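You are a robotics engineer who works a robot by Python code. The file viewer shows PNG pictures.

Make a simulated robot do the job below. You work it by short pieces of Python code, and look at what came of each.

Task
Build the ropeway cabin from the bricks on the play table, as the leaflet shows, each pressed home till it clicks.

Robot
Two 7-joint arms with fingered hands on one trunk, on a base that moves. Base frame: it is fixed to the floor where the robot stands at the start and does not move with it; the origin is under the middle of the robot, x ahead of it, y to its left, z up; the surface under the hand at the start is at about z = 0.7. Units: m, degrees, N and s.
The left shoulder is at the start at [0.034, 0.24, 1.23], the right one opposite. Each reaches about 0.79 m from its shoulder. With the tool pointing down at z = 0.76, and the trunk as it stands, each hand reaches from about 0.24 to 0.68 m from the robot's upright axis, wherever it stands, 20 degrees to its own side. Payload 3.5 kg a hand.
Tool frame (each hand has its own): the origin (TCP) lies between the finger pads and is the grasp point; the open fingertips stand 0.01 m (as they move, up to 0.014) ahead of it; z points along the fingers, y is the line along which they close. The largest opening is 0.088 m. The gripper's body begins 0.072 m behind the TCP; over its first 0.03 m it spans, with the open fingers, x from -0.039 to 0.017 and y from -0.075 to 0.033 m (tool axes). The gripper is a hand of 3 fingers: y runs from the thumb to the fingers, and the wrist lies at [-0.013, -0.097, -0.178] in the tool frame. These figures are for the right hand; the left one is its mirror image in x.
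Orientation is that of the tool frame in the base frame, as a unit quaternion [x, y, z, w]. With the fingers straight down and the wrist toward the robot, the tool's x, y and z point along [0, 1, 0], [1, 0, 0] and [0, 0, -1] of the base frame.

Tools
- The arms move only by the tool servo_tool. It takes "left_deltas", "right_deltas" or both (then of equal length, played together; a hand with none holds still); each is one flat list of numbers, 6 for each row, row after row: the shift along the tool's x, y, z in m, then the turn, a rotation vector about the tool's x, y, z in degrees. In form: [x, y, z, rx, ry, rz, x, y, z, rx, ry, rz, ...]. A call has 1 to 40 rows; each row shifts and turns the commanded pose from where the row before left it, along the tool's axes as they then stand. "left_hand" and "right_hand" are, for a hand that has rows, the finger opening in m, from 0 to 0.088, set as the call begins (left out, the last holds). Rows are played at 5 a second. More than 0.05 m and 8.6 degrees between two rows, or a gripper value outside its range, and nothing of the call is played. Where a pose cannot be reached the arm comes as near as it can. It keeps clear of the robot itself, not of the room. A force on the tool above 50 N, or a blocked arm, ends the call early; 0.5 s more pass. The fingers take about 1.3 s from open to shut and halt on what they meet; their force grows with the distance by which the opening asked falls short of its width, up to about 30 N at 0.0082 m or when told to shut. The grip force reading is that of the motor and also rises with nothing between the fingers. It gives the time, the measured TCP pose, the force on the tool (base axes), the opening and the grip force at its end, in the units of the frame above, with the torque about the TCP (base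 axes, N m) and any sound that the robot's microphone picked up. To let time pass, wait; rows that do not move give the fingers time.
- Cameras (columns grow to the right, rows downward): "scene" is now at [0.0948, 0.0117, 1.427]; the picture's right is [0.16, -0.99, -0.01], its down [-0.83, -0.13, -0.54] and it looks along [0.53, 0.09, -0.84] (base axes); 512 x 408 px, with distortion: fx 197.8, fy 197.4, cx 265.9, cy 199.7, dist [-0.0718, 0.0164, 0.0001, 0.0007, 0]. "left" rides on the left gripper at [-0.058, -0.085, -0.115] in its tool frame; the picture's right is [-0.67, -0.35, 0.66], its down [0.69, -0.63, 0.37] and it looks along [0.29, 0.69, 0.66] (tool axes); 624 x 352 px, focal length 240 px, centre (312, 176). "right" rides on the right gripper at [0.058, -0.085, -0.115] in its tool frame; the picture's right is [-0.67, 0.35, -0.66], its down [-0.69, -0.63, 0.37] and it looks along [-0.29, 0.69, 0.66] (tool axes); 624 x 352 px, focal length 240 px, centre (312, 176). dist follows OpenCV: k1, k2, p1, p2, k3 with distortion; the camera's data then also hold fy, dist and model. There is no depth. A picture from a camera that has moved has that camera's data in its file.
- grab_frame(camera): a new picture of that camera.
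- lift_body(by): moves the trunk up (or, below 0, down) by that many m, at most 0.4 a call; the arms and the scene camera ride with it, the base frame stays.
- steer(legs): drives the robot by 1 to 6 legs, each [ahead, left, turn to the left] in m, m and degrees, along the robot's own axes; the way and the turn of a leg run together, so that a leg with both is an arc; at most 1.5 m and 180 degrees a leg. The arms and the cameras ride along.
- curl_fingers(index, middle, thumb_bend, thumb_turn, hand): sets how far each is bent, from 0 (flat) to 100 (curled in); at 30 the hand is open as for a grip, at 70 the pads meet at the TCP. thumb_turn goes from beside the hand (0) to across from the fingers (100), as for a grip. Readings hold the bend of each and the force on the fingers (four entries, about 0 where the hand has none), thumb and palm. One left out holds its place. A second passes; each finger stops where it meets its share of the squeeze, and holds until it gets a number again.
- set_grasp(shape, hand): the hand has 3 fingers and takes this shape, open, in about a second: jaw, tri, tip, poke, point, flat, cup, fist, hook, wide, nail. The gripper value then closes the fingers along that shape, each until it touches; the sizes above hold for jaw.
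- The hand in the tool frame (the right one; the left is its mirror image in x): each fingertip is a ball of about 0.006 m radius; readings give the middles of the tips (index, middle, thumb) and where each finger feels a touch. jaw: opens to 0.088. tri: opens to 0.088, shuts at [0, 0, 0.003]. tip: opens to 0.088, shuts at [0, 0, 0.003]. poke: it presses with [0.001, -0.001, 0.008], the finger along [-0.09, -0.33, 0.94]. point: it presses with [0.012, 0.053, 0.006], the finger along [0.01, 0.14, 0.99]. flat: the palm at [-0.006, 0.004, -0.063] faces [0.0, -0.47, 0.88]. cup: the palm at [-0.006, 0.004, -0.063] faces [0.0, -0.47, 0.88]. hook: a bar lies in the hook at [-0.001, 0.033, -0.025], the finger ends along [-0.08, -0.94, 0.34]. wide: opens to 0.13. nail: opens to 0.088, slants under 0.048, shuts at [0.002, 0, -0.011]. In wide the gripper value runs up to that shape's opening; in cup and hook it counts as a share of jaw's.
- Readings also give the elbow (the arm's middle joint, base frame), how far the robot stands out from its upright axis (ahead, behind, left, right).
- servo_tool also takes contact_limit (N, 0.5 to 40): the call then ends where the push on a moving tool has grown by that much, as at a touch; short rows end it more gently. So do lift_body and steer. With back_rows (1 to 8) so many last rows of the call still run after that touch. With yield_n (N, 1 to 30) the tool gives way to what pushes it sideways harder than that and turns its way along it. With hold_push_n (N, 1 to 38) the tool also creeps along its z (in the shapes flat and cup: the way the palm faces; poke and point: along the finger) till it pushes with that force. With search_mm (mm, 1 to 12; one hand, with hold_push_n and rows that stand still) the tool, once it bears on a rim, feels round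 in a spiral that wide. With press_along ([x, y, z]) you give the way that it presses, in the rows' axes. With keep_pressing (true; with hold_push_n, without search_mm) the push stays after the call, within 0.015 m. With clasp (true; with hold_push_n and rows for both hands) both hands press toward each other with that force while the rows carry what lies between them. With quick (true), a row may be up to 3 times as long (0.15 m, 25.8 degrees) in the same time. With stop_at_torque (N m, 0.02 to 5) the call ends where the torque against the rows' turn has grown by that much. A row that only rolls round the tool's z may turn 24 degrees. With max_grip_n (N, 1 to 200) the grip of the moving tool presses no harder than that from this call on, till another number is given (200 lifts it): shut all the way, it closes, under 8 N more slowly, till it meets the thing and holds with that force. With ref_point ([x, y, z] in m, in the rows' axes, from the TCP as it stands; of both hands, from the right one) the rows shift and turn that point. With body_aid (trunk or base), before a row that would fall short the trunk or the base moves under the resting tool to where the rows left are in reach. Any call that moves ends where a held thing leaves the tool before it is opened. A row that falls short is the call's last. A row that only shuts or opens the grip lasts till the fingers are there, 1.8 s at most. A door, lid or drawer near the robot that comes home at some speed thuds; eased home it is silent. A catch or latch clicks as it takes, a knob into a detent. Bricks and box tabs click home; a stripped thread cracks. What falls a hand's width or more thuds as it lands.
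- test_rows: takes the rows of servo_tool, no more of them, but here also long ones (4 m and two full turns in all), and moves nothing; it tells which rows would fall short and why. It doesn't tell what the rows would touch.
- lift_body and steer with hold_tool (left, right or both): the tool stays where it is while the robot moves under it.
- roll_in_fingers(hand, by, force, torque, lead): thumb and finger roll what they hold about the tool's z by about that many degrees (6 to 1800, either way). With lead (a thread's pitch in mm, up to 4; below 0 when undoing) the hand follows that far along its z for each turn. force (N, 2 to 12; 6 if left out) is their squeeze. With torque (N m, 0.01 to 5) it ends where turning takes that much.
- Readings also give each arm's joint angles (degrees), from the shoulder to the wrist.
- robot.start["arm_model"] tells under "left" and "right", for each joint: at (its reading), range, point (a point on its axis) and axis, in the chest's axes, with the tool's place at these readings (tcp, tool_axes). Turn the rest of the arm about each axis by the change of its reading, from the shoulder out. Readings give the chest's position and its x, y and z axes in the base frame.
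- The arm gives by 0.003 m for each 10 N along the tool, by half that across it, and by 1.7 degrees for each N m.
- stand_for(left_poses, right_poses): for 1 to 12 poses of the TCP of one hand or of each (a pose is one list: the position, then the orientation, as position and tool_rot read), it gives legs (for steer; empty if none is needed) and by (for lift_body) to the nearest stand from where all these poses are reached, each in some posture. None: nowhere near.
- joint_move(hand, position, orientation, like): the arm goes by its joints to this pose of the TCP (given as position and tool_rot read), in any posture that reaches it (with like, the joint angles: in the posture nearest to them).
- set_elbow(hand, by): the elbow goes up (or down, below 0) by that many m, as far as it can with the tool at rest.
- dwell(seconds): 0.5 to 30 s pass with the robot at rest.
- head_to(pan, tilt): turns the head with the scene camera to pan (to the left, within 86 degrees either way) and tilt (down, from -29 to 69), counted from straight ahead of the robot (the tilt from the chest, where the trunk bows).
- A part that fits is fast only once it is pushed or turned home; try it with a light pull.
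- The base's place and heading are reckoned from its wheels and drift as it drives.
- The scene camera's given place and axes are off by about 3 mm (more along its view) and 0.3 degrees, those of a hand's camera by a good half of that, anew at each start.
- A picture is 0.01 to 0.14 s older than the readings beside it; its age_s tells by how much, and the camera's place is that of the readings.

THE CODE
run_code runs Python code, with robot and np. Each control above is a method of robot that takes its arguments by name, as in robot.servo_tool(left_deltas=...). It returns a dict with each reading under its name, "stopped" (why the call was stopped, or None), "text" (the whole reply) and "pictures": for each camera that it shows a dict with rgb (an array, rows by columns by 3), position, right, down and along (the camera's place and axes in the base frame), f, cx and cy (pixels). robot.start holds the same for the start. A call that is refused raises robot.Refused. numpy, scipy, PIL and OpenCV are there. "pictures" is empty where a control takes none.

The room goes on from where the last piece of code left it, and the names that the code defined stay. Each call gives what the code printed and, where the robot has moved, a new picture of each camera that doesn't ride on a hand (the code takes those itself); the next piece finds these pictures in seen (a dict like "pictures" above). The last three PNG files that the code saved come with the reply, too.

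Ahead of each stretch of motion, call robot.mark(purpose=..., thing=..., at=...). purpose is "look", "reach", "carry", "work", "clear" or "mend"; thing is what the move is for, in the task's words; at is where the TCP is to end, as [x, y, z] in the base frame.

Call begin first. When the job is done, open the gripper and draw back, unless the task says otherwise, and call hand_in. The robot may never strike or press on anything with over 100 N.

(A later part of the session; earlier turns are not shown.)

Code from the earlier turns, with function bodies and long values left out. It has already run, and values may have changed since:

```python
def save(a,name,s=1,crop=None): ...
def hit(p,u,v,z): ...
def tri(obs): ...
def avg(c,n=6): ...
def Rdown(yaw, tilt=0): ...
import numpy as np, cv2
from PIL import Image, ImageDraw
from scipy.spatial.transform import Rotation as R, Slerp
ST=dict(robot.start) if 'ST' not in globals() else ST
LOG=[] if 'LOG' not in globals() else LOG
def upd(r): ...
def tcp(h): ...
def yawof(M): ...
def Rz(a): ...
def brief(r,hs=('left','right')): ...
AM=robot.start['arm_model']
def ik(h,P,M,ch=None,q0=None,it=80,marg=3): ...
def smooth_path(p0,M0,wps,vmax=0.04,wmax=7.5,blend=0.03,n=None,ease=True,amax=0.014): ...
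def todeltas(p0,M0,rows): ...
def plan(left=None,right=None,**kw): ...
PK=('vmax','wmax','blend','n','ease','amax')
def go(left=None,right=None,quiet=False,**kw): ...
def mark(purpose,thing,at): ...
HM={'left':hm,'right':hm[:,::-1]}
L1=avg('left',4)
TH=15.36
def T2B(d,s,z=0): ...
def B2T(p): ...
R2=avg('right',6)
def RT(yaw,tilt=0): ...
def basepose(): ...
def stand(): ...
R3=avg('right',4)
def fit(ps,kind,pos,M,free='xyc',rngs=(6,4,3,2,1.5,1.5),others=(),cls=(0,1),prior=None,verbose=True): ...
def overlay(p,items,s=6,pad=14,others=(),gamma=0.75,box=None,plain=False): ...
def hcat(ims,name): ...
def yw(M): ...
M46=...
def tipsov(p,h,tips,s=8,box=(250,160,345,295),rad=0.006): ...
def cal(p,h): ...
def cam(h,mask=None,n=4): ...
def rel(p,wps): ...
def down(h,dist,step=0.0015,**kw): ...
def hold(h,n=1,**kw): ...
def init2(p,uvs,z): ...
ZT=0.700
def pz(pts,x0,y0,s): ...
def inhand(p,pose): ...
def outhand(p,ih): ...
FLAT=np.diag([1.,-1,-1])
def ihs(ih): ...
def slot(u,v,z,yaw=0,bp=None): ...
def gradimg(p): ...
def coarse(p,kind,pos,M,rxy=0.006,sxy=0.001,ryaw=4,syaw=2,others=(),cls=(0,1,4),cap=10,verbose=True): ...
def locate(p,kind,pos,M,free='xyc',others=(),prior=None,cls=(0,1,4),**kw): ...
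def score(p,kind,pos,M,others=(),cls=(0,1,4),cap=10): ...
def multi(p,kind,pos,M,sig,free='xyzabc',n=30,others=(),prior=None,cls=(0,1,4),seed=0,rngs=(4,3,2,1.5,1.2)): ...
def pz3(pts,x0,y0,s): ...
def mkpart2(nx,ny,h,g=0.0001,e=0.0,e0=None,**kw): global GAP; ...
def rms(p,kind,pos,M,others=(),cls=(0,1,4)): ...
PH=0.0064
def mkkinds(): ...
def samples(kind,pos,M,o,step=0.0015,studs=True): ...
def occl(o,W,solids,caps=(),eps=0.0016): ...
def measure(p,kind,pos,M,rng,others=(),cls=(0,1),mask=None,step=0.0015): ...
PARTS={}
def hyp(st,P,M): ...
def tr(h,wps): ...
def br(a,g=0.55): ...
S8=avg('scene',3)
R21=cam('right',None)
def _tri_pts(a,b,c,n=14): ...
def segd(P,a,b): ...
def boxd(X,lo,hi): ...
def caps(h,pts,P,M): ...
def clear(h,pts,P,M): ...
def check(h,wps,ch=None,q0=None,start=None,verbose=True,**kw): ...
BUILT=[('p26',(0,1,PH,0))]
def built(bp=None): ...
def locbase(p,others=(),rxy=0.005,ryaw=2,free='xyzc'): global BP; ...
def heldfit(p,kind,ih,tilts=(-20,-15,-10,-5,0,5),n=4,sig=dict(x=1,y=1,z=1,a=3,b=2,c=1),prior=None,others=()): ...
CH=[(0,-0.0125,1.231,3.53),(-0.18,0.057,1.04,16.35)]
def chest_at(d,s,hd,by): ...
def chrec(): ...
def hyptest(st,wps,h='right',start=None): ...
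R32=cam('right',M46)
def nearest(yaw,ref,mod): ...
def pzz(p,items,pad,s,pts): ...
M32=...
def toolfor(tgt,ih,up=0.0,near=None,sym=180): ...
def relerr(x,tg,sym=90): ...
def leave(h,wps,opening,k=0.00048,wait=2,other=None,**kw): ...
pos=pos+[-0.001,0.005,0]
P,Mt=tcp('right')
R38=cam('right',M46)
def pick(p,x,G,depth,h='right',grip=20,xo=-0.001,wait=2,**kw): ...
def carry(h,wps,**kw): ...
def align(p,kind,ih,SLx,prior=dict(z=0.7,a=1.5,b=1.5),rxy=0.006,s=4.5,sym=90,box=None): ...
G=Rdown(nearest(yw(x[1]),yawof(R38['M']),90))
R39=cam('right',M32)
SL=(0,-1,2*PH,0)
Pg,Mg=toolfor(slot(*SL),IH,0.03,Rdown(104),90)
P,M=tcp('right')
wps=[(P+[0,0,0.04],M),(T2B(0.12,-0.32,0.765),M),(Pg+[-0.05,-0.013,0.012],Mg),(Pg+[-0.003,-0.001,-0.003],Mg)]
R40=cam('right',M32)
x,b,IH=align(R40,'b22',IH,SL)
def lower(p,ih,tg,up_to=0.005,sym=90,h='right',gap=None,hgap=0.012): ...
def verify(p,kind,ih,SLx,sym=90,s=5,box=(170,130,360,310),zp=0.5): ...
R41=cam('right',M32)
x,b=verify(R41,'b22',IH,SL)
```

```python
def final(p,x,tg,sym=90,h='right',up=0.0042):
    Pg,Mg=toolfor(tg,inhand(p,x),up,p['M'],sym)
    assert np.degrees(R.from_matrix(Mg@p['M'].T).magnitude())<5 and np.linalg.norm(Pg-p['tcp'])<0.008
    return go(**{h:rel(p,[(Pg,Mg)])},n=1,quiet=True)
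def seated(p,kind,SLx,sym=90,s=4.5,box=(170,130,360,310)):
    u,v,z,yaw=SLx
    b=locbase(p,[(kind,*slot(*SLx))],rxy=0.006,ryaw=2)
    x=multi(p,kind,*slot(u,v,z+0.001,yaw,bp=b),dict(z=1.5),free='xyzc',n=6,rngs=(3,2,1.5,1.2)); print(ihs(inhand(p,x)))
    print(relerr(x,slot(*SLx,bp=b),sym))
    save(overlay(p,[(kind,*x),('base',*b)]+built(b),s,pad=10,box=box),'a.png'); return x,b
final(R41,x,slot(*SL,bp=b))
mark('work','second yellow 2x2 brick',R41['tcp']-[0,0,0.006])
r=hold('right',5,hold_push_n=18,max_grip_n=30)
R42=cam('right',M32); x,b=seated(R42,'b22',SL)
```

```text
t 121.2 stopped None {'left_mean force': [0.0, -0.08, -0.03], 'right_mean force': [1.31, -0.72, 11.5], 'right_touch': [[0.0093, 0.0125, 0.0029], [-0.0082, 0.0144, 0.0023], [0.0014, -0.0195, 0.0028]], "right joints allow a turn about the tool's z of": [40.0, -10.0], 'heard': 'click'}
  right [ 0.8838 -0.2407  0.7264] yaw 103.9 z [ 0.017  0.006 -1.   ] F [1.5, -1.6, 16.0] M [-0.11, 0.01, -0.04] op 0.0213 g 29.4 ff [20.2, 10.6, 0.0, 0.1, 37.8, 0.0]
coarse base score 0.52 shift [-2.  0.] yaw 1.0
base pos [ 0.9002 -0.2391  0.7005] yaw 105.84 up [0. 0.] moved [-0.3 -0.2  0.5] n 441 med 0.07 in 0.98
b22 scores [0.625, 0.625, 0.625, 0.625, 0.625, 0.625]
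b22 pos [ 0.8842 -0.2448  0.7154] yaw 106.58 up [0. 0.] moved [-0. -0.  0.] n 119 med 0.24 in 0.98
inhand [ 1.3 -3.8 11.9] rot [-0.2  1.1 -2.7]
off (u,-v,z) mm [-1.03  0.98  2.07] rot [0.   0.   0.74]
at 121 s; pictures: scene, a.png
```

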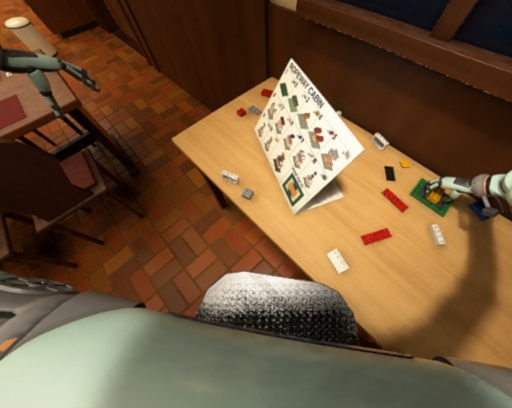

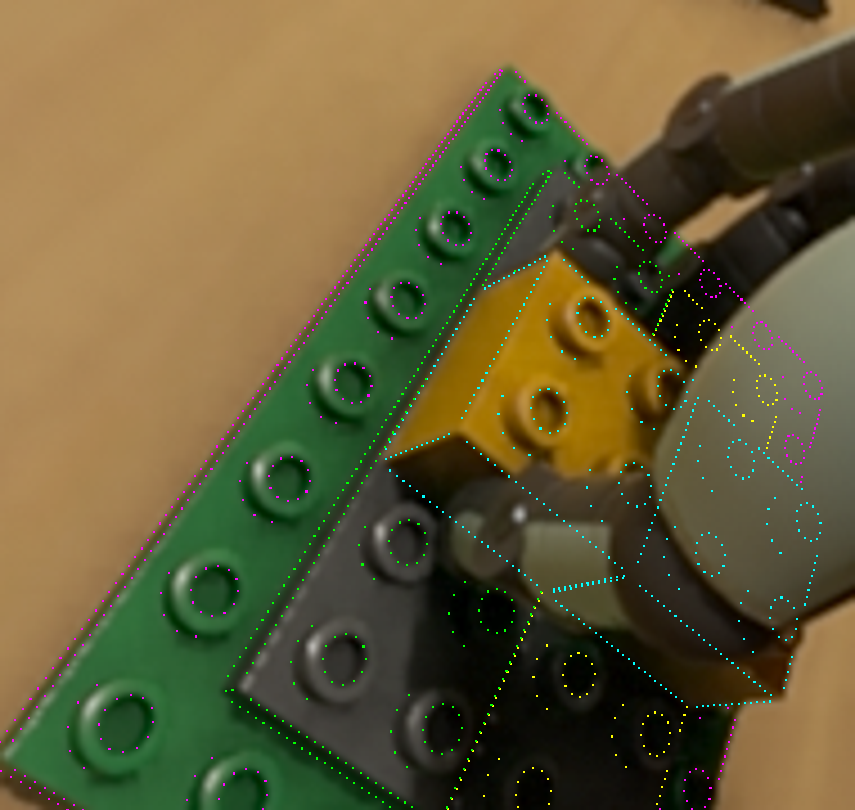

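```python
BUILT.append(('b22',SL))
S9=avg('scene',4)
hcat([np.array(Image.fromarray(br(p['rgb'][20:330,0:260],0.5)).resize((780,930),Image.BICUBIC)) for p in (S8,S9)],'a.png')
hcat([np.array(Image.fromarray(br(p['rgb'][150:352,0:220],0.5)).resize((660,606),Image.BICUBIC)) for p in (R32,R38,R39)],'b.png')
```

```text
0.7952936708537581
at 121 s; pictures: a.png, b.png
```

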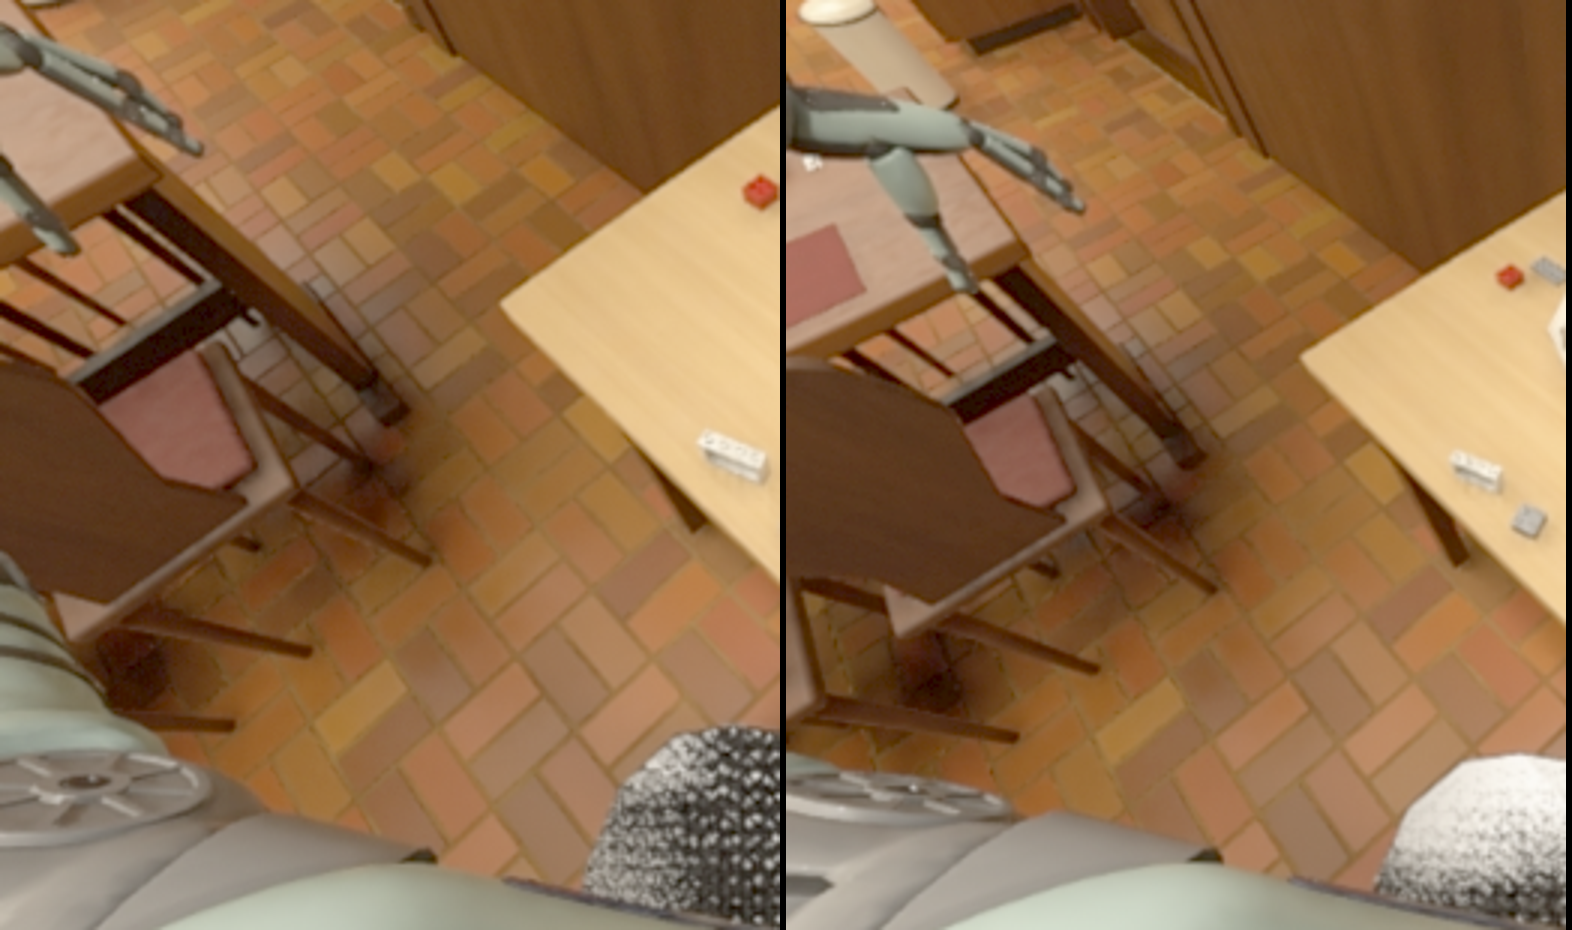

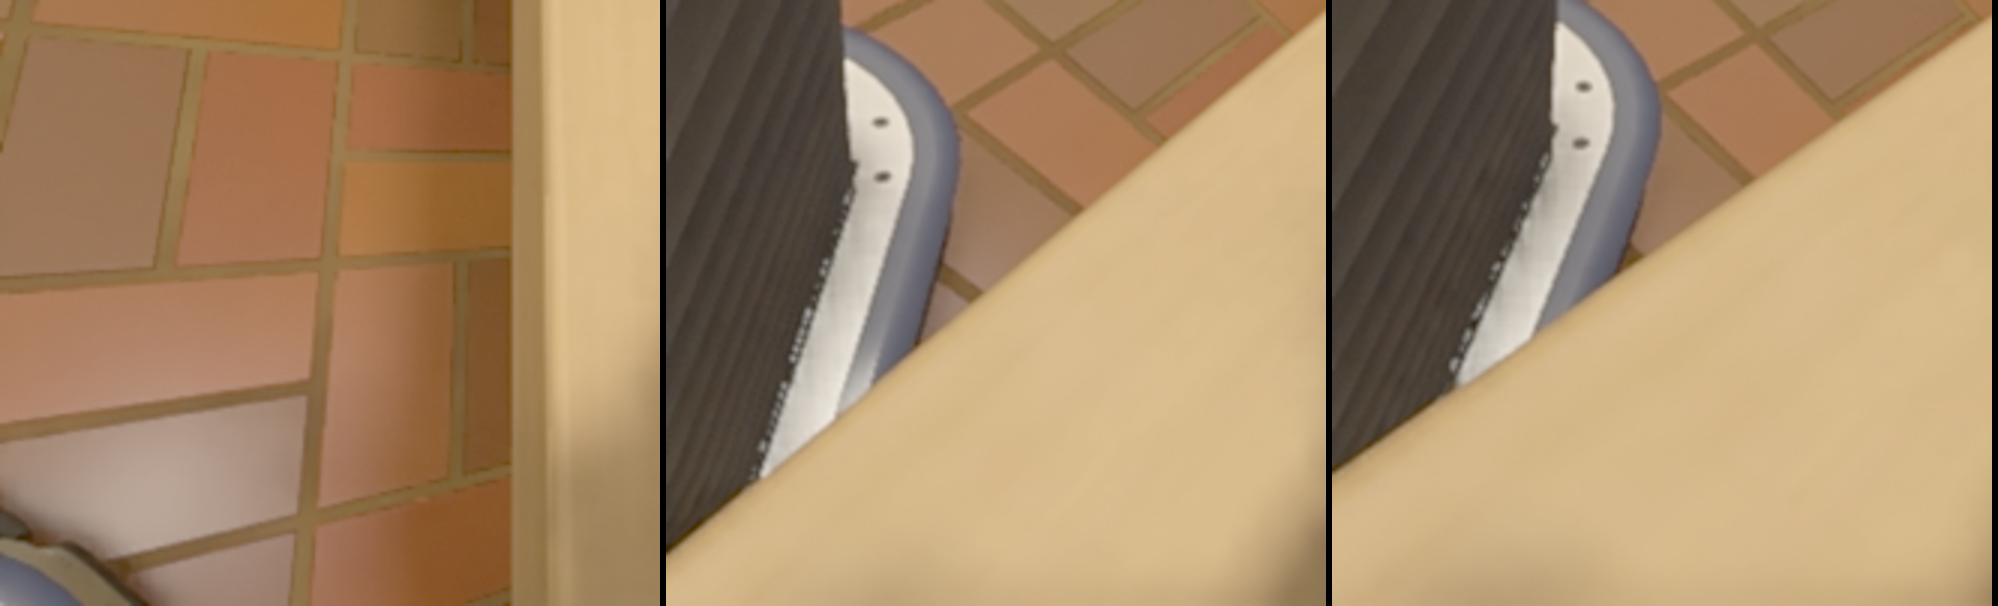

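```python
p0,h0=basepose(); RF=lambda X:(Rz(-h0)@(np.array(X)-np.r_[p0,0])).round(3)
for a,b_ in [((71,190.2),(83.2,178.5)),((71.7,208.5),(82.2,197.2))]:
    X,e=tri([(R38,*a),(R39,*b_)]); print(RF(X),e)
for z in (0.15,0.22,0.28):
    print(z,[RF(hit(R38,(u-666)/3,150+v/3,z))[:2] for u,v in [(848,28),(900,55),(945,105),(961,150),(945,240),(915,345)]])
    print('   R32',[RF(hit(R32,u/3,150+v/3,z))[:2] for u,v in [(0,510),(70,545),(140,600),(0,555),(70,600)]])
f8=lambda u,v:(u/3-.5,20+v/3-.5); f9=lambda u,v:((u-786)/3-.5,20+v/3-.5)
for nm,a,b_ in [('chair leg',(430,565),(1217,591)),('seat corner',(296,485),(1110,505)),('seat corner2',(72,643),(897,637)),('back low',(245,500),(1065,519)),('back shoulder',(160,478),(1003,497)),('back up',(60,378),(955,415)),('table2 corner',(158,170),(1025,248)),('table2 foot',(398,424),(1192,466))]:
    X,e=tri([(S8,*f8(*a)),(S9,*f9(*b_))]); print(nm,B2T(X).round(3),e)
```

```text
[0.183 0.113 0.292] [array([-0.2, -0. ]), array([0.2, 0. ])]
[0.193 0.076 0.305] [array([-0.3, -0. ]), array([0.2, 0. ])]
0.15 [array([0.138, 0.233]), array([0.17 , 0.217]), array([0.205, 0.181]), array([0.222, 0.146]), array([0.227, 0.075]), array([0.226, 0.   ])]
   R32 [array([0.224, 0.151]), array([0.231, 0.112]), array([0.234, 0.061]), array([0.212, 0.13 ]), array([0.217, 0.086])]
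0.22 [array([0.147, 0.202]), array([0.177, 0.188]), array([0.208, 0.155]), array([0.223, 0.124]), array([0.228, 0.059]), array([ 0.227, -0.008])]
   R32 [array([0.231, 0.145]), array([0.237, 0.11 ]), array([0.239, 0.064]), array([0.22 , 0.126]), array([0.224, 0.086])]
0.28 [array([0.155, 0.175]), array([0.182, 0.163]), array([0.21 , 0.133]), array([0.224, 0.104]), array([0.229, 0.046]), array([ 0.228, -0.016])]
   R32 [array([0.236, 0.14 ]), array([0.242, 0.108]), array([0.244, 0.066]), array([0.227, 0.123]), array([0.23 , 0.087])]
chair leg [-0.415  0.688  0.069] [array([0.4, 0.1]), array([-0.3, -0.1])]
seat corner [-0.386  0.666  0.463] [array([-0.1, -0.1]), array([0., 0.])]
seat corner2 [-0.786  0.723  0.435] [array([-0.2, -0.1]), array([0.1, 0.1])]
back low [-0.469  0.725  0.444] [array([0.3, 0.2]), array([-0.3, -0.2])]
back shoulder [-0.487  0.714  0.56 ] [array([1. , 0.8]), array([-0.7, -0.7])]
back up [-0.395  0.64   0.76 ] [array([2. , 2.5]), array([-1.1, -2. ])]
table2 corner [-0.22   1.115  0.665] [array([-0.1, -0.3]), array([0. , 0.2])]
table2 foot [-0.294  1.092  0.039] [array([-0.4, -0.2]), array([0.3, 0.2])]
at 121 s; pictures: none, as the robot has not moved
```

```python
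L1c=cal(L1,'left'); L1c['mask']=HM['left']
for nm,kd,ds,ya in [('rA','b24',(0.493,0.343),-72),('rB','b24',(0.532,0.098),-47),('L1','win',(0.525,0.265),-27),('L2','win',(0.56,0.015),-45),('gL','b22',(0.572,0.182),-22),('tL','tile',(0.579,0.345),28)]:
    PARTS[nm]=(kd,)+locate(L1c,kd,T2B(*ds,ZT),Rz(ya+TH),rxy=0.014,ryaw=12,cls=(0,1),verbose=False)
    print('   ',nm,B2T(PARTS[nm][1]).round(3),round(yw(PARTS[nm][2])-TH,1))
R2c=cal(R2,'right'); R3c=cal(R3,'right')
x=locate(R2c,'win',T2B(0.56,0.022,ZT),Rz(TH+30),rxy=0.02,ryaw=40,syaw=5,cls=(0,1)); print(B2T(x[0]),yw(x[1])-TH)
PARTS['L2']=('win',)+x
hcat([overlay(L1c,[PARTS[k] for k in('rA','rB','L1','L2','gL','tL')],4),overlay(R2c,[PARTS[k] for k in('rB','L2')],6),overlay(R21,[PARTS[k] for k in('rA','rB','L1','L2','gL','tL')],4)],'a.png')
```

```text
b24 pos [0.6737 0.5407 0.7   ] yaw -55.03 up [0. 0.] moved [1.7 1.3 0. ] n 197 med 0.18 in 1.00
    rA [0.498 0.343 0.7  ] -70.4
b24 pos [0.7709 0.3115 0.7   ] yaw -33.15 up [0. 0.] moved [ 3.4 -1.   0. ] n 197 med 0.14 in 0.94
    rB [0.531 0.096 0.7  ] -48.5
win pos [0.7306 0.4705 0.7   ] yaw -15.13 up [0. 0.] moved [0.  1.8 0. ] n 208 med 0.09 in 0.99
    L1 [0.534 0.26  0.7  ] -30.5
win pos [0.825  0.2267 0.7   ] yaw -18.62 up [0. 0.] moved [ 4.6 -1.2  0. ] n 207 med 0.16 in 0.91
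    L2 [0.561 0.    0.7  ] -34.0
b22 pos [0.7903 0.4054 0.7   ] yaw -9.59 up [0. 0.] moved [0.5 0.2 0. ] n 104 med 0.07 in 0.99
    gL [0.574 0.182 0.7  ] -25.0
tile pos [0.7512 0.5663 0.7   ] yaw 47.81 up [0. 0.] moved [-1.2  5.1  0. ] n 82 med 0.12 in 0.89
    tL [0.579 0.347 0.7  ] 32.4
coarse win score 0.60 shift [ 4. -6.] yaw -40.0
win pos [0.8237 0.2453 0.7   ] yaw 7.41 up [0. 0.] moved [1.1 3.7 0. ] n 190 med 0.20 in 0.92
[0.56425367 0.01839612 0.7       ] -7.949973244508955
at 121 s; pictures: a.png
```

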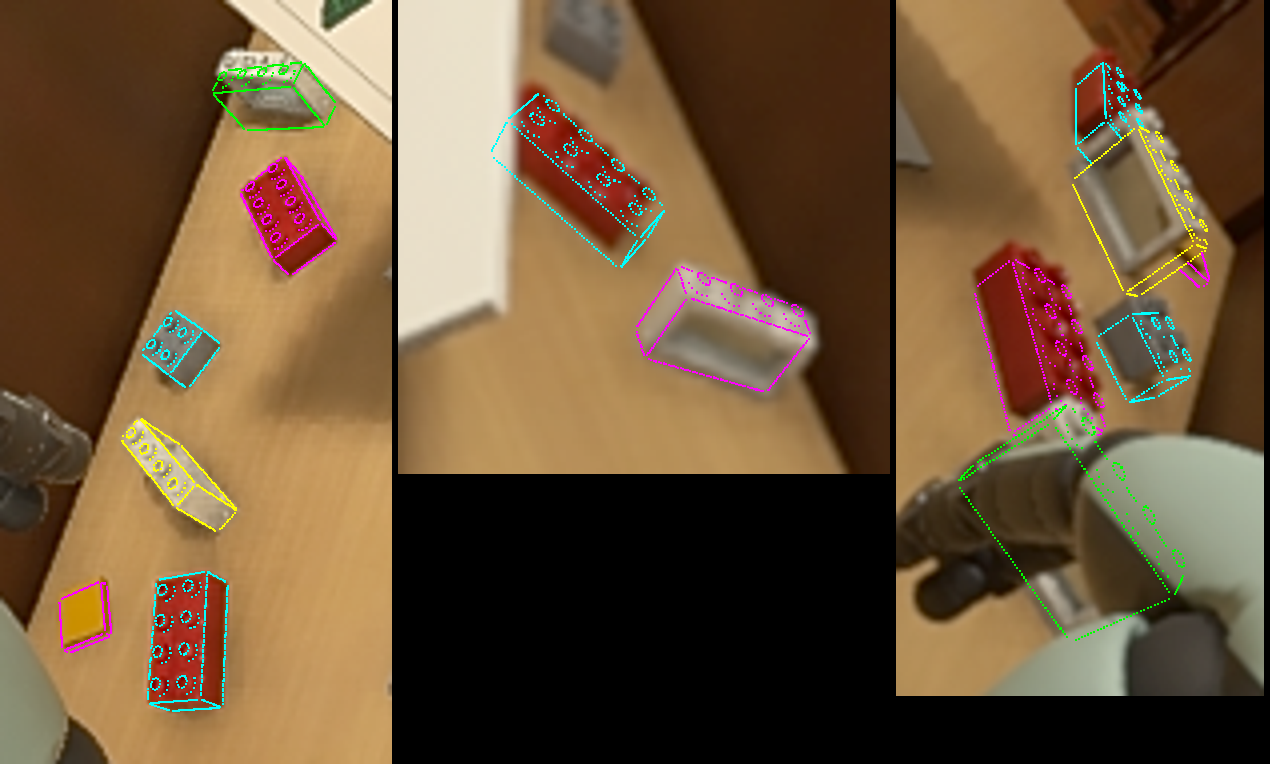

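```python
_c=np.array(sorted(CH)); _pf=[np.polyfit(_c[:,0],_c[:,k],2) for k in (1,2,3)]
def chest_at(d,s,hd,by):
    f,z,pt=[np.polyval(c,by) for c in _pf]; Mz=Rz(hd+TH)
    return T2B(d,s,z)+Mz@np.array([f,0,0]), Mz@R.from_euler('y',pt,degrees=True).as_matrix()
print([np.polyval(c,-0.3).round(3) for c in _pf])
def RTT(yaw,ty=0,tx=0): return RT(yaw)@R.from_rotvec([tx,ty,0],degrees=True).as_matrix()
print('wrist dir for ty=+20 at yaw 0',B2T(T2B(0,0,0)-RTT(0,20)[:,2]).round(2))
qR=np.array([64.4, 43.9, -13.8, 46.3, 103.1, -90.5, -34.0])
for st in [(-0.226,-0.29,37,-0.28),(-0.235,-0.26,45,-0.26)]:
    ch=chest_at(*st); s0=(T2B(0.47,-0.3,0.8),RT(60)); q,_,_=ik('right',*s0,ch,qR)
    for ty in (0,-15,-25,15):
        print('L2',st,ty,end=' '); check('right',[(T2B(0.55,0.0,0.79),RTT(80,ty)),(T2B(0.564,0.018,0.775),RTT(80,ty)),(T2B(0.564,0.018,0.733),RTT(80,ty))],ch,q,s0)
qL=np.array([17.8,-8.3,4.8,130.8,41.5,-134.9,44.5])
for st in [(0.17,0.71,-90,-0.15),(0.2,0.71,-80,-0.15)]:
    ch=chest_at(*st); s0=(T2B(0.36,0.33,0.85),RT(-80)); q,e,pts=ik('left',*s0,ch,qL); print(st,e,q.round(0),B2T(pts[3]).round(2),B2T(pts[1]).round(2))
    for nm,ds,z,y,ty in [('rB',(0.531,0.096),0.717,-48.5,0),('rB',(0.531,0.096),0.717,-48.5,-15),('rB',(0.531,0.096),0.717,-48.5,15),('gL',(0.574,0.182),0.717,-25,0),('gL',(0.574,0.182),0.717,-115,15),('L1',(0.534,0.26),0.735,-30,0),('tL',(0.579,0.347),0.696,-58,0),('stage',(0.1,0.17),0.72,-110,0)]:
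        print(nm,ty,end=' '); check('left',[(T2B(ds[0],max(ds[1],0.28),z+0.06),RTT(y,ty)),(T2B(*ds,z+0.04),RTT(y,ty)),(T2B(*ds,z),RTT(y,ty))],ch,q,s0)
```

```text
[np.float64(0.11), np.float64(0.898), np.float64(30.288)]
wrist dir for ty=+20 at yaw 0 [ 0.   -0.34  0.94]
L2 (-0.226, -0.29, 37, -0.28) 0 check right ikerr 0.0043 {'leaf': (-0.017, 'up'), 'table': (0.098, 'wr'), 'sill': (0.002, 'fore'), 'wall': (0.012, 'wr')} q [109.  34. -33.  11. 101. -79. -28.] elbow [ 0.306 -0.226  0.915]
L2 (-0.226, -0.29, 37, -0.28) -15 check right ikerr 0.0002 {'leaf': (0.046, 'up'), 'table': (0.096, 'up'), 'sill': (0.028, 'fore'), 'wall': (0.042, 'wr')} q [ 95.  42. -32.  47.  83. -76. -11.] elbow [ 0.325 -0.282  0.858]
L2 (-0.226, -0.29, 37, -0.28) -25 check right ikerr 0.0002 {'leaf': (0.061, 'up'), 'table': (0.08, 'up'), 'sill': (0.055, 'fore'), 'wall': (0.057, 'palm')} q [ 91.  44. -34.  58.  72. -72.  -6.] elbow [ 0.327 -0.3    0.842]
L2 (-0.226, -0.29, 37, -0.28) 15 check right ikerr 0.0351 {'leaf': (0.003, 'up'), 'table': (0.091, 'wr'), 'sill': (0.001, 'fore'), 'wall': (-0.017, 'wr')} q [108.  34. -13.   8.  94. -89. -23.] elbow [ 0.318 -0.253  0.884]
L2 (-0.235, -0.26, 45, -0.26) 0 check right ikerr 0.0003 {'leaf': (-0.001, 'up'), 'table': (0.098, 'wr'), 'sill': (0.002, 'fore'), 'wall': (0.012, 'wr')} q [ 87.  53. -27.  38. 104. -83. -18.] elbow [ 0.328 -0.248  0.886]
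L2 (-0.235, -0.26, 45, -0.26) -15 check right ikerr 0.0002 {'leaf': (0.028, 'up'), 'table': (0.097, 'wr'), 'sill': (0.028, 'fore'), 'wall': (0.042, 'wr')} q [ 78.  57. -28.  60.  88. -73. -10.] elbow [ 0.33  -0.288  0.863]
L2 (-0.235, -0.26, 45, -0.26) -25 check right ikerr 0.0003 {'leaf': (0.04, 'up'), 'table': (0.085, 'cam'), 'sill': (0.055, 'fore'), 'wall': (0.057, 'palm')} q [ 74.  59. -29.  69.  76. -69.  -6.] elbow [ 0.329 -0.303  0.854]
L2 (-0.235, -0.26, 45, -0.26) 15 check right ikerr 0.0186 {'leaf': (-0.033, 'up'), 'table': (0.091, 'wr'), 'sill': (0.001, 'fore'), 'wall': (-0.017, 'wr')} q [101.  45.  16.   4.  72. -93. -29.] elbow [ 0.318 -0.207  0.902]
(0.17, 0.71, -90, -0.15) 0.039985374597031914 [  27.  -20.   -2.  141.   31. -155.   58.] [0.29 0.55 0.8 ] [0.41 0.62 1.07]
rB 0 check left ikerr 0.0346 {'leaf': (0.009, 'cam'), 'table': (0.071, 'up'), 'sill': (0.056, 'fore'), 'wall': (0.016, 'up')} q [  40.   33.  -10.   84.   36. -100.   88.] elbow [0.543 0.453 0.85 ]
rB -15 check left ikerr 0.0358 {'leaf': (0.024, 'cam'), 'table': (0.068, 'up'), 'sill': (0.045, 'fore'), 'wall': (-0.011, 'up')} q [ 33.  33.  -4.  89.  37. -86.  84.] elbow [0.555 0.487 0.836]
rB 15 check left ikerr 0.0333 {'leaf': (-0.017, 'fore'), 'table': (0.054, 'up'), 'sill': (0.084, 'fore'), 'wall': (0.068, 'palm')} q [  46.   25.   -8.   75.   27. -111.   82.] elbow [0.5   0.425 0.85 ]
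gL 0 check left ikerr 0.0350 {'leaf': (0.047, 'cam'), 'table': (0.069, 'up'), 'sill': (0.047, 'fore'), 'wall': (0.01, 'palm')} q [  29.   29.   -1.   98.   37. -124.  111.] elbow [0.54  0.507 0.817]
gL 15 check left ikerr 0.0362 {'leaf': (0.098, 'palm'), 'table': (0.066, 'up'), 'sill': (0.034, 'fore'), 'wall': (-0.074, 'up')} q [ 17.  44.   3. 101.  62. -75.   1.] elbow [0.614 0.567 0.849]
L1 0 check left ikerr 0.0348 {'leaf': (0.053, 'cam'), 'table': (0.07, 'up'), 'sill': (0.077, 'wr'), 'wall': (0.051, 'palm')} q [  17.   22.    1.  120.   39. -136.  111.] elbow [0.516 0.571 0.787]
tL 0 check left ikerr 0.0397 {'leaf': (0.107, 'palm'), 'table': (0.061, 'wr'), 'sill': (0.111, 'fore'), 'wall': (-0.11, 'up')} q [-13.  56.  -3. 129.  38. -84.  93.] elbow [0.66  0.694 0.909]
stage 0 check left ikerr 0.0325 {'leaf': (0.104, 'palm'), 'table': (0.059, 'up'), 'sill': (0.182, 'wr'), 'wall': (0.158, 'up')} q [ 43.  -9. -25.  84.  21. -92.  47.] elbow [0.324 0.467 0.817]
(0.2, 0.71, -80, -0.15) 0.0002244115012251903 [  22.  -20.  -20.  140.   27. -148.   60.] [0.34 0.59 0.79] [0.45 0.66 1.07]
rB 0 check left ikerr 0.0002 {'leaf': (0.009, 'cam'), 'table': (0.064, 'up'), 'sill': (0.056, 'fore'), 'wall': (0.058, 'palm')} q [ 50.  10.  -4.  72.  16. -96.  74.] elbow [0.496 0.459 0.843]
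rB -15 check left ikerr 0.0003 {'leaf': (0.024, 'cam'), 'table': (0.065, 'up'), 'sill': (0.045, 'fore'), 'wall': (0.047, 'palm')} q [ 44.   9.   3.  79.  19. -85.  69.] elbow [0.498 0.487 0.822]
rB 15 check left ikerr 0.0003 {'leaf': (-0.017, 'fore'), 'table': (0.064, 'up'), 'sill': (0.084, 'fore'), 'wall': (0.068, 'palm')} q [  58.    9.  -10.   60.   13. -104.   77.] elbow [0.485 0.43  0.869]
gL 0 check left ikerr 0.0002 {'leaf': (0.047, 'cam'), 'table': (0.063, 'up'), 'sill': (0.047, 'fore'), 'wall': (0.01, 'palm')} q [  40.    3.    5.   89.    8. -114.   91.] elbow [0.472 0.507 0.806]
gL 15 check left ikerr 0.0002 {'leaf': (0.098, 'palm'), 'table': (0.076, 'fore'), 'sill': (0.034, 'fore'), 'wall': (-0.009, 'fore')} q [ 31.  17.   8.  96.  50. -90.  -9.] elbow [0.545 0.553 0.799]
L1 0 check left ikerr 0.0002 {'leaf': (0.053, 'cam'), 'table': (0.076, 'fore'), 'sill': (0.077, 'wr'), 'wall': (0.051, 'palm')} q [  26.   -3.    1.  112.    9. -123.   87.] elbow [0.439 0.572 0.777]
tL 0 check left ikerr 0.0003 {'leaf': (0.107, 'palm'), 'table': (0.061, 'wr'), 'sill': (0.121, 'wr'), 'wall': (0.012, 'palm')} q [   4.   11.    5.  127.   28. -100.   54.] elbow [0.503 0.701 0.769]
stage 0 check left ikerr 0.0002 {'leaf': (0.104, 'palm'), 'table': (0.082, 'up'), 'sill': (0.182, 'wr'), 'wall': (0.116, 'up')} q [ 59. -13. -40.  64.  26. -82.  55.] elbow [0.357 0.449 0.868]
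at 121 s; pictures: none, as the robot has not moved
```

```python
G_=globals()
import dis
sc=avg('scene'); save(br(sc['rgb'],0.8),'s.png',2.5)
p=cam('right',M32); save(br(p['rgb'],0.8),'r.png',2)
pl=cam('left'); save(br(pl['rgb'],0.8),'l.png',2)
print(stand())
```

```text
0.7964154411764706
[-0.224 -0.396 37.14 ]
at 121 s; pictures: s.png, r.png, l.png
```

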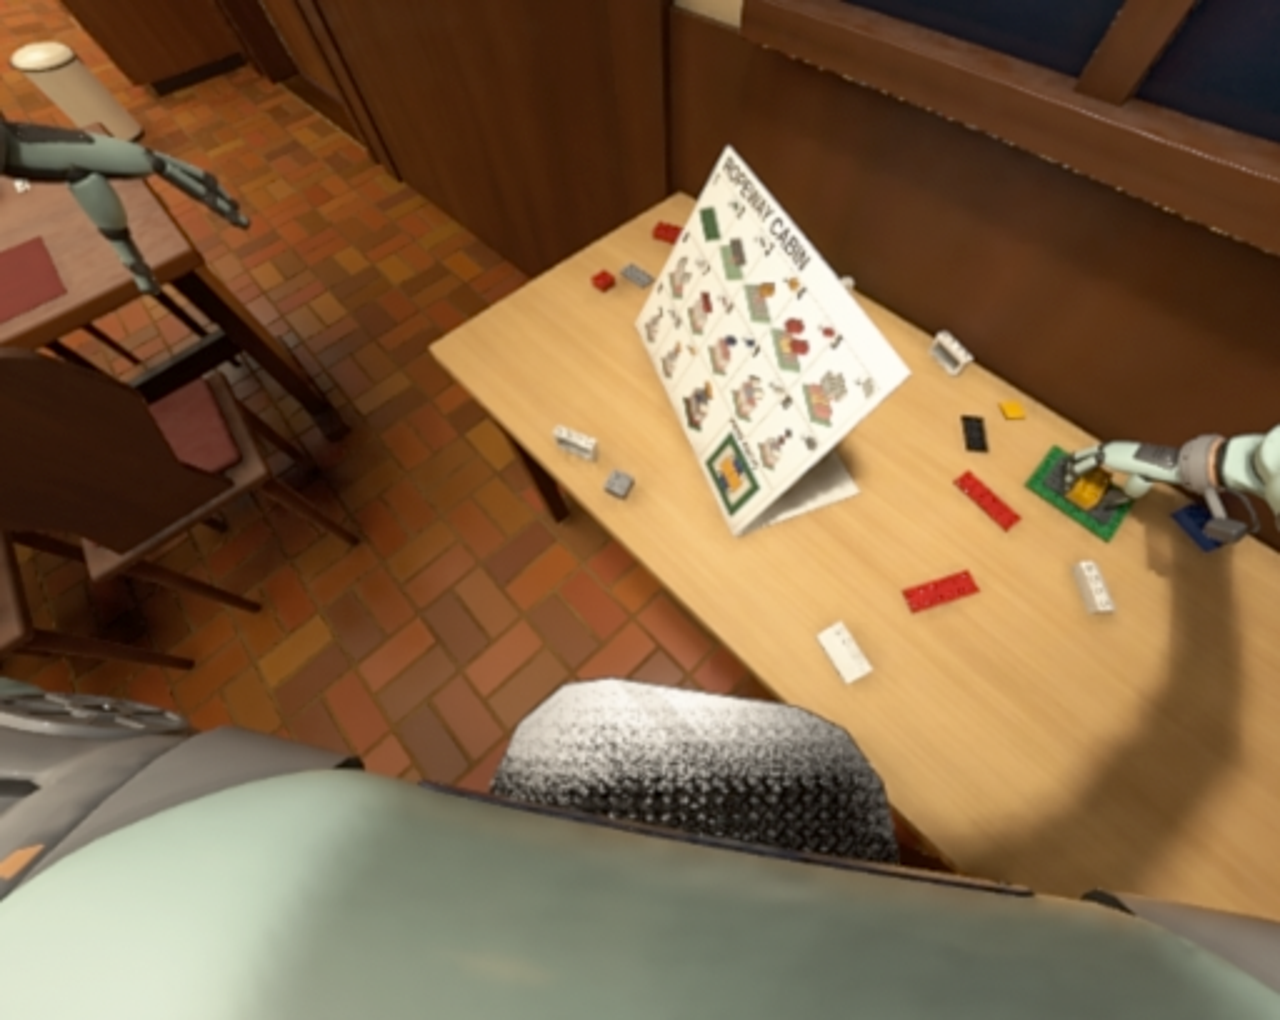

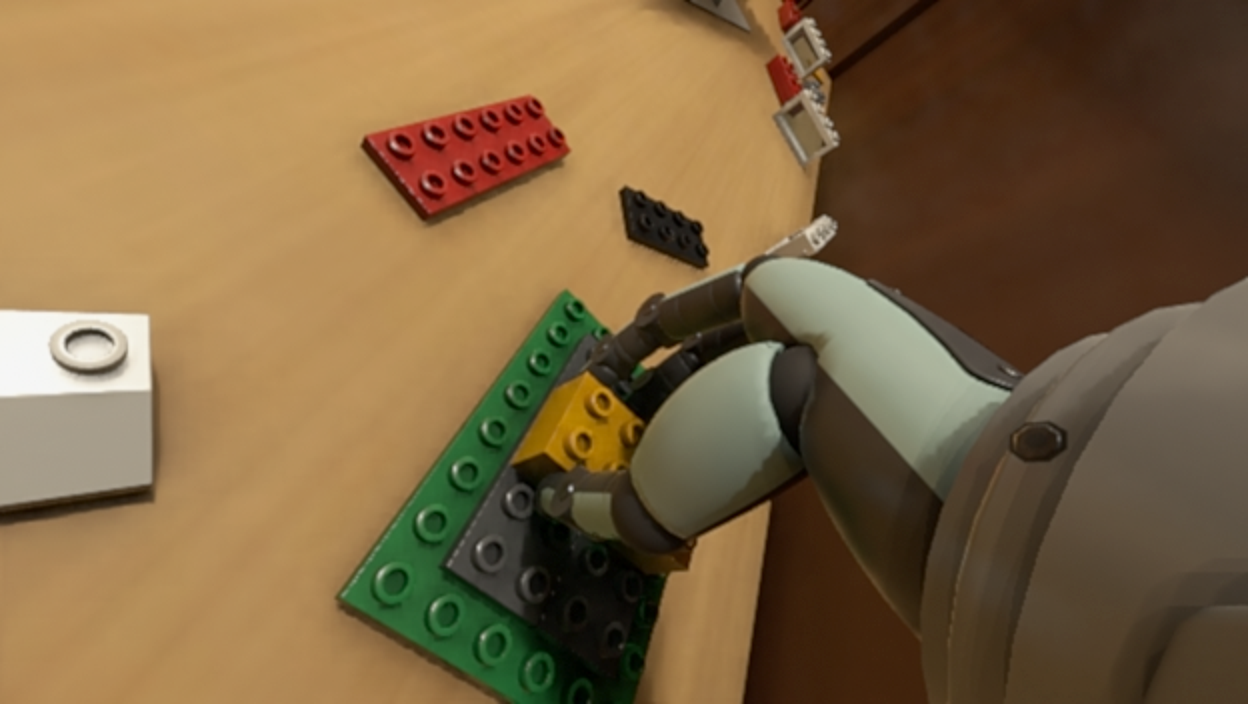

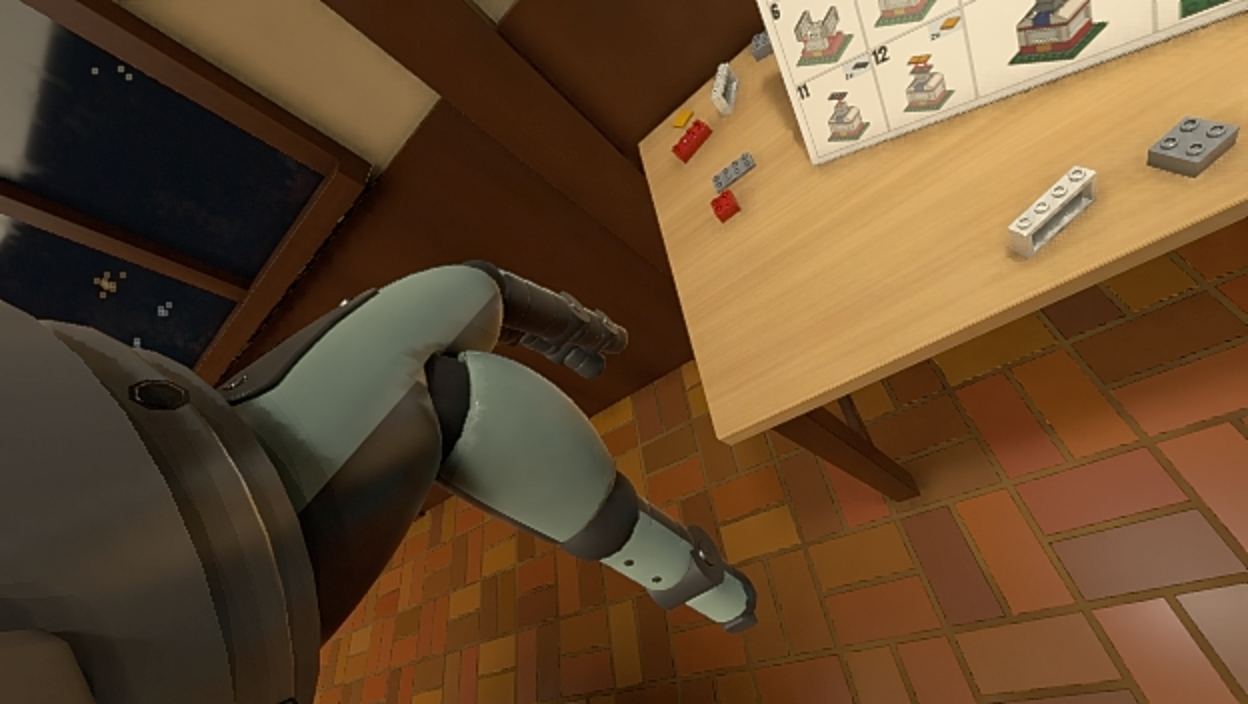

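```python
for h in('left','right'):
    print(h,[j['range'] for j in AM[h]['joints']] if 'joints' in AM[h] else AM[h].keys())
last=None
for r in LOG:
    if 'right_joint angles' not in r: continue
    q=np.array(r['right_joint angles'])
    if last is not None and np.abs(q-last).max()<6: continue
    last=q
    x,y,hh=r['robot x, y, heading']; Q=Rz(-hh); o=np.array([x,y,0])
    print(r['time_s'],q,'P',(Q@(np.array(r['right_position'])-o)).round(2),'yaw %.0f'%(yawof(Q@R.from_quat(r['right_tool_rot']).as_matrix())),'el',(Q@(np.array(r['right_elbow'])-o)).round(2),'ch',r['chest position'][2],r['stands out'])
last=None
for r in LOG:
    if 'left_joint angles' not in r: continue
    q=np.array(r['left_joint angles'])
    if last is not None and np.abs(q-last).max()<6: continue
    last=q
    x,y,hh=r['robot x, y, heading']; Q=Rz(-hh); o=np.array([x,y,0])
    print('L',r['time_s'],q,'P',(Q@(np.array(r['left_position'])-o)).round(2),'yaw %.0f'%(yawof(Q@R.from_quat(r['left_tool_rot']).as_matrix())),'el',(Q@(np.array(r['left_elbow'])-o)).round(2),'ch',r['chest position'][2],r['stands out'])
print(robot.start['left_joint angles'],robot.start['left_position'],robot.start['left_elbow'],robot.start['stands out'])
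```

```text
left dict_keys(['at', 'range', 'point', 'axis', 'slides', 'tcp', 'tool_axes'])
right dict_keys(['at', 'range', 'point', 'axis', 'slides', 'tcp', 'tool_axes'])
3.5 [  25.    -4.3   -8.2  123.1   41.9 -137.7   62.4] P [ 0.45 -0.13  0.99] yaw -0 el [ 0.16 -0.2   0.96] ch 1.2315 [0.535, 0.23, 0.612, 0.302]
6.4 [  48.2   25.2    1.2   74.8   81.4 -107.4    2.2] P [ 0.6  -0.23  1.  ] yaw 45 el [ 0.27 -0.33  1.06] ch 1.2313 [0.656, 0.23, 0.612, 0.394]
12.0 [ 53.8  54.8 -19.5  97.3  97.5 -88.9  16.4] P [ 0.6  -0.23  0.82] yaw 45 el [ 0.3  -0.44  0.91] ch 1.0391 [0.656, 0.244, 0.617, 0.52]
14.2 [ 6.800e+00  6.300e+01  1.000e-01  1.304e+02  8.800e+01 -7.390e+01
  1.280e+01] P [ 0.41 -0.28  0.74] yaw 45 el [ 0.11 -0.51  0.89] ch 1.0405 [0.535, 0.244, 0.617, 0.585]
15.3 [ -3.9  58.2   0.9 136.1  79.8 -71.2  10.6] P [ 0.37 -0.27  0.71] yaw 45 el [ 0.06 -0.5   0.87] ch 1.0408 [0.534, 0.244, 0.617, 0.575]
31.6 [ 56.1  36.5 -21.6  75.6  53.7 -85.3  61.2] P [ 0.69 -0.26  0.72] yaw -10 el [ 0.33 -0.36  0.86] ch 1.0401 [0.741, 0.244, 0.618, 0.44]
33.4 [ 51.8  37.  -16.9  75.7  53.7 -73.7  60.3] P [ 0.7  -0.26  0.72] yaw -13 el [ 0.31 -0.37  0.85] ch 1.0401 [0.739, 0.244, 0.618, 0.448]
35.1 [ 58.   36.5 -21.8  76.6  50.1 -89.3  65.2] P [ 0.7  -0.26  0.74] yaw -12 el [ 0.33 -0.36  0.87] ch 1.0401 [0.737, 0.244, 0.618, 0.437]
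41.7 [ 55.9  39.4 -20.3  80.   55.8 -88.7  57.2] P [ 0.68 -0.27  0.74] yaw -5 el [ 0.32 -0.38  0.87] ch 1.0416 [0.719, 0.244, 0.618, 0.454]
46.1 [  3.7  65.9  17.9  94.3  68.8 -76.3  54.9] P [ 0.48 -0.59  0.74] yaw -32 el [ 0.1  -0.51  0.91] ch 1.0397 [0.535, 0.238, 0.616, 0.631]
50.5 [ 64.4  43.9 -13.8  46.3 103.1 -90.5 -34. ] P [ 0.68 -0.33  0.74] yaw 55 el [ 0.35 -0.39  0.92] ch 1.0406 [0.734, 0.237, 0.617, 0.477]
52.2 [ 63.2  42.  -13.2  42.3 101.2 -86.6 -40. ] P [ 0.68 -0.34  0.71] yaw 55 el [ 0.35 -0.38  0.91] ch 1.0406 [0.731, 0.237, 0.617, 0.478]
65.0 [ 53.8  38.4 -19.4  76.   45.  -93.   79.2] P [ 0.68 -0.32  0.72] yaw -29 el [ 0.32 -0.38  0.86] ch 1.0406 [0.736, 0.237, 0.618, 0.451]
72.8 [  3.4  60.5  15.9 100.7  59.  -81.5  69.7] P [ 0.47 -0.57  0.72] yaw -40 el [ 0.1  -0.5   0.88] ch 1.0405 [0.535, 0.238, 0.617, 0.608]
74.4 [ -0.2  56.8  22.4  95.2  69.5 -68.3  57.7] P [ 0.47 -0.57  0.71] yaw -39 el [ 0.08 -0.5   0.87] ch 1.0399 [0.534, 0.238, 0.617, 0.625]
77.0 [  1.1  64.   18.1 101.5  63.3 -80.7  67.9] P [ 0.47 -0.57  0.74] yaw -38 el [ 0.09 -0.51  0.9 ] ch 1.0396 [0.535, 0.238, 0.617, 0.615]
83.0 [  8.1  58.5   5.3  89.1  55.4 -75.2  63.3] P [ 0.47 -0.57  0.78] yaw -38 el [ 0.1  -0.49  0.97] ch 1.1288 [0.535, 0.237, 0.616, 0.613]
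90.6 [  25.9    2.3  -50.2  107.6   21.5 -109.    80.7] P [0.39 0.05 0.75] yaw 11 el [ 0.16 -0.22  0.84] ch 1.1298 [0.535, 0.264, 0.616, 0.303]
91.7 [  26.1    4.3  -53.5  101.9   17.9 -101.3   82.6] P [0.39 0.05 0.72] yaw 10 el [ 0.16 -0.23  0.84] ch 1.1305 [0.535, 0.264, 0.616, 0.304]
98.5 [ 27.8  45.   -5.3  74.3  40.5 -77.3  68.4] P [ 0.56 -0.51  0.74] yaw -41 el [ 0.19 -0.44  0.93] ch 1.1309 [0.597, 0.264, 0.616, 0.553]
102.0 [  39.4   31.9    2.3   59.8   23.9 -102.8  109.4] P [ 0.56 -0.51  0.73] yaw -83 el [ 0.25 -0.38  0.92] ch 1.131 [0.622, 0.263, 0.616, 0.563]
104.1 [ 27.3  45.4  -6.   72.8  40.1 -72.9  64.8] P [ 0.56 -0.51  0.73] yaw -38 el [ 0.18 -0.44  0.93] ch 1.1291 [0.597, 0.264, 0.616, 0.556]
110.8 [ 20.6  32.7 -44.2 128.7  52.7 -85.9  33.2] P [ 0.33 -0.05  0.76] yaw 55 el [ 0.15 -0.38  0.87] ch 1.129 [0.534, 0.264, 0.616, 0.45]
112.2 [ 18.4  33.4 -47.2 122.1  48.7 -74.6  22.7] P [ 0.32 -0.05  0.71] yaw 59 el [ 0.13 -0.38  0.86] ch 1.129 [0.534, 0.264, 0.616, 0.454]
118.2 [ 36.9  59.5 -19.7  50.4 123.6 -80.7 -53.6] P [ 0.53 -0.49  0.76] yaw 52 el [ 0.21 -0.48  1.  ] ch 1.1291 [0.573, 0.264, 0.615, 0.623]
119.4 [ 39.4  55.3 -19.3  41.7 122.8 -80.9 -60.7] P [ 0.53 -0.49  0.73] yaw 53 el [ 0.22 -0.46  0.99] ch 1.1291 [0.576, 0.263, 0.615, 0.629]
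L 3.5 [  24.8   35.6   35.6   84.9   85.3 -117.9   -1.1] P [0.47 0.51 0.97] yaw -20 el [0.16 0.42 1.02] ch 1.2315 [0.535, 0.23, 0.612, 0.302]
L 12.0 [  29.    69.2   39.    95.8  126.8 -131.3   32.5] P [0.47 0.51 0.97] yaw -20 el [0.18 0.52 0.94] ch 1.0391 [0.656, 0.244, 0.617, 0.52]
L 83.0 [ 13.4  89.8  17.   88.8 126.2 -88.9   9.1] P [0.47 0.51 1.05] yaw -20 el [0.11 0.54 1.13] ch 1.1288 [0.535, 0.237, 0.616, 0.613]
[17.8, -8.3, 4.8, 130.8, 41.5, -134.9, 44.5] [0.4202, 0.2036, 0.9784] [0.1252, 0.1949, 0.947] [0.511, 0.23, 0.305, 0.304]
at 121 s; pictures: none, as the robot has not moved
```

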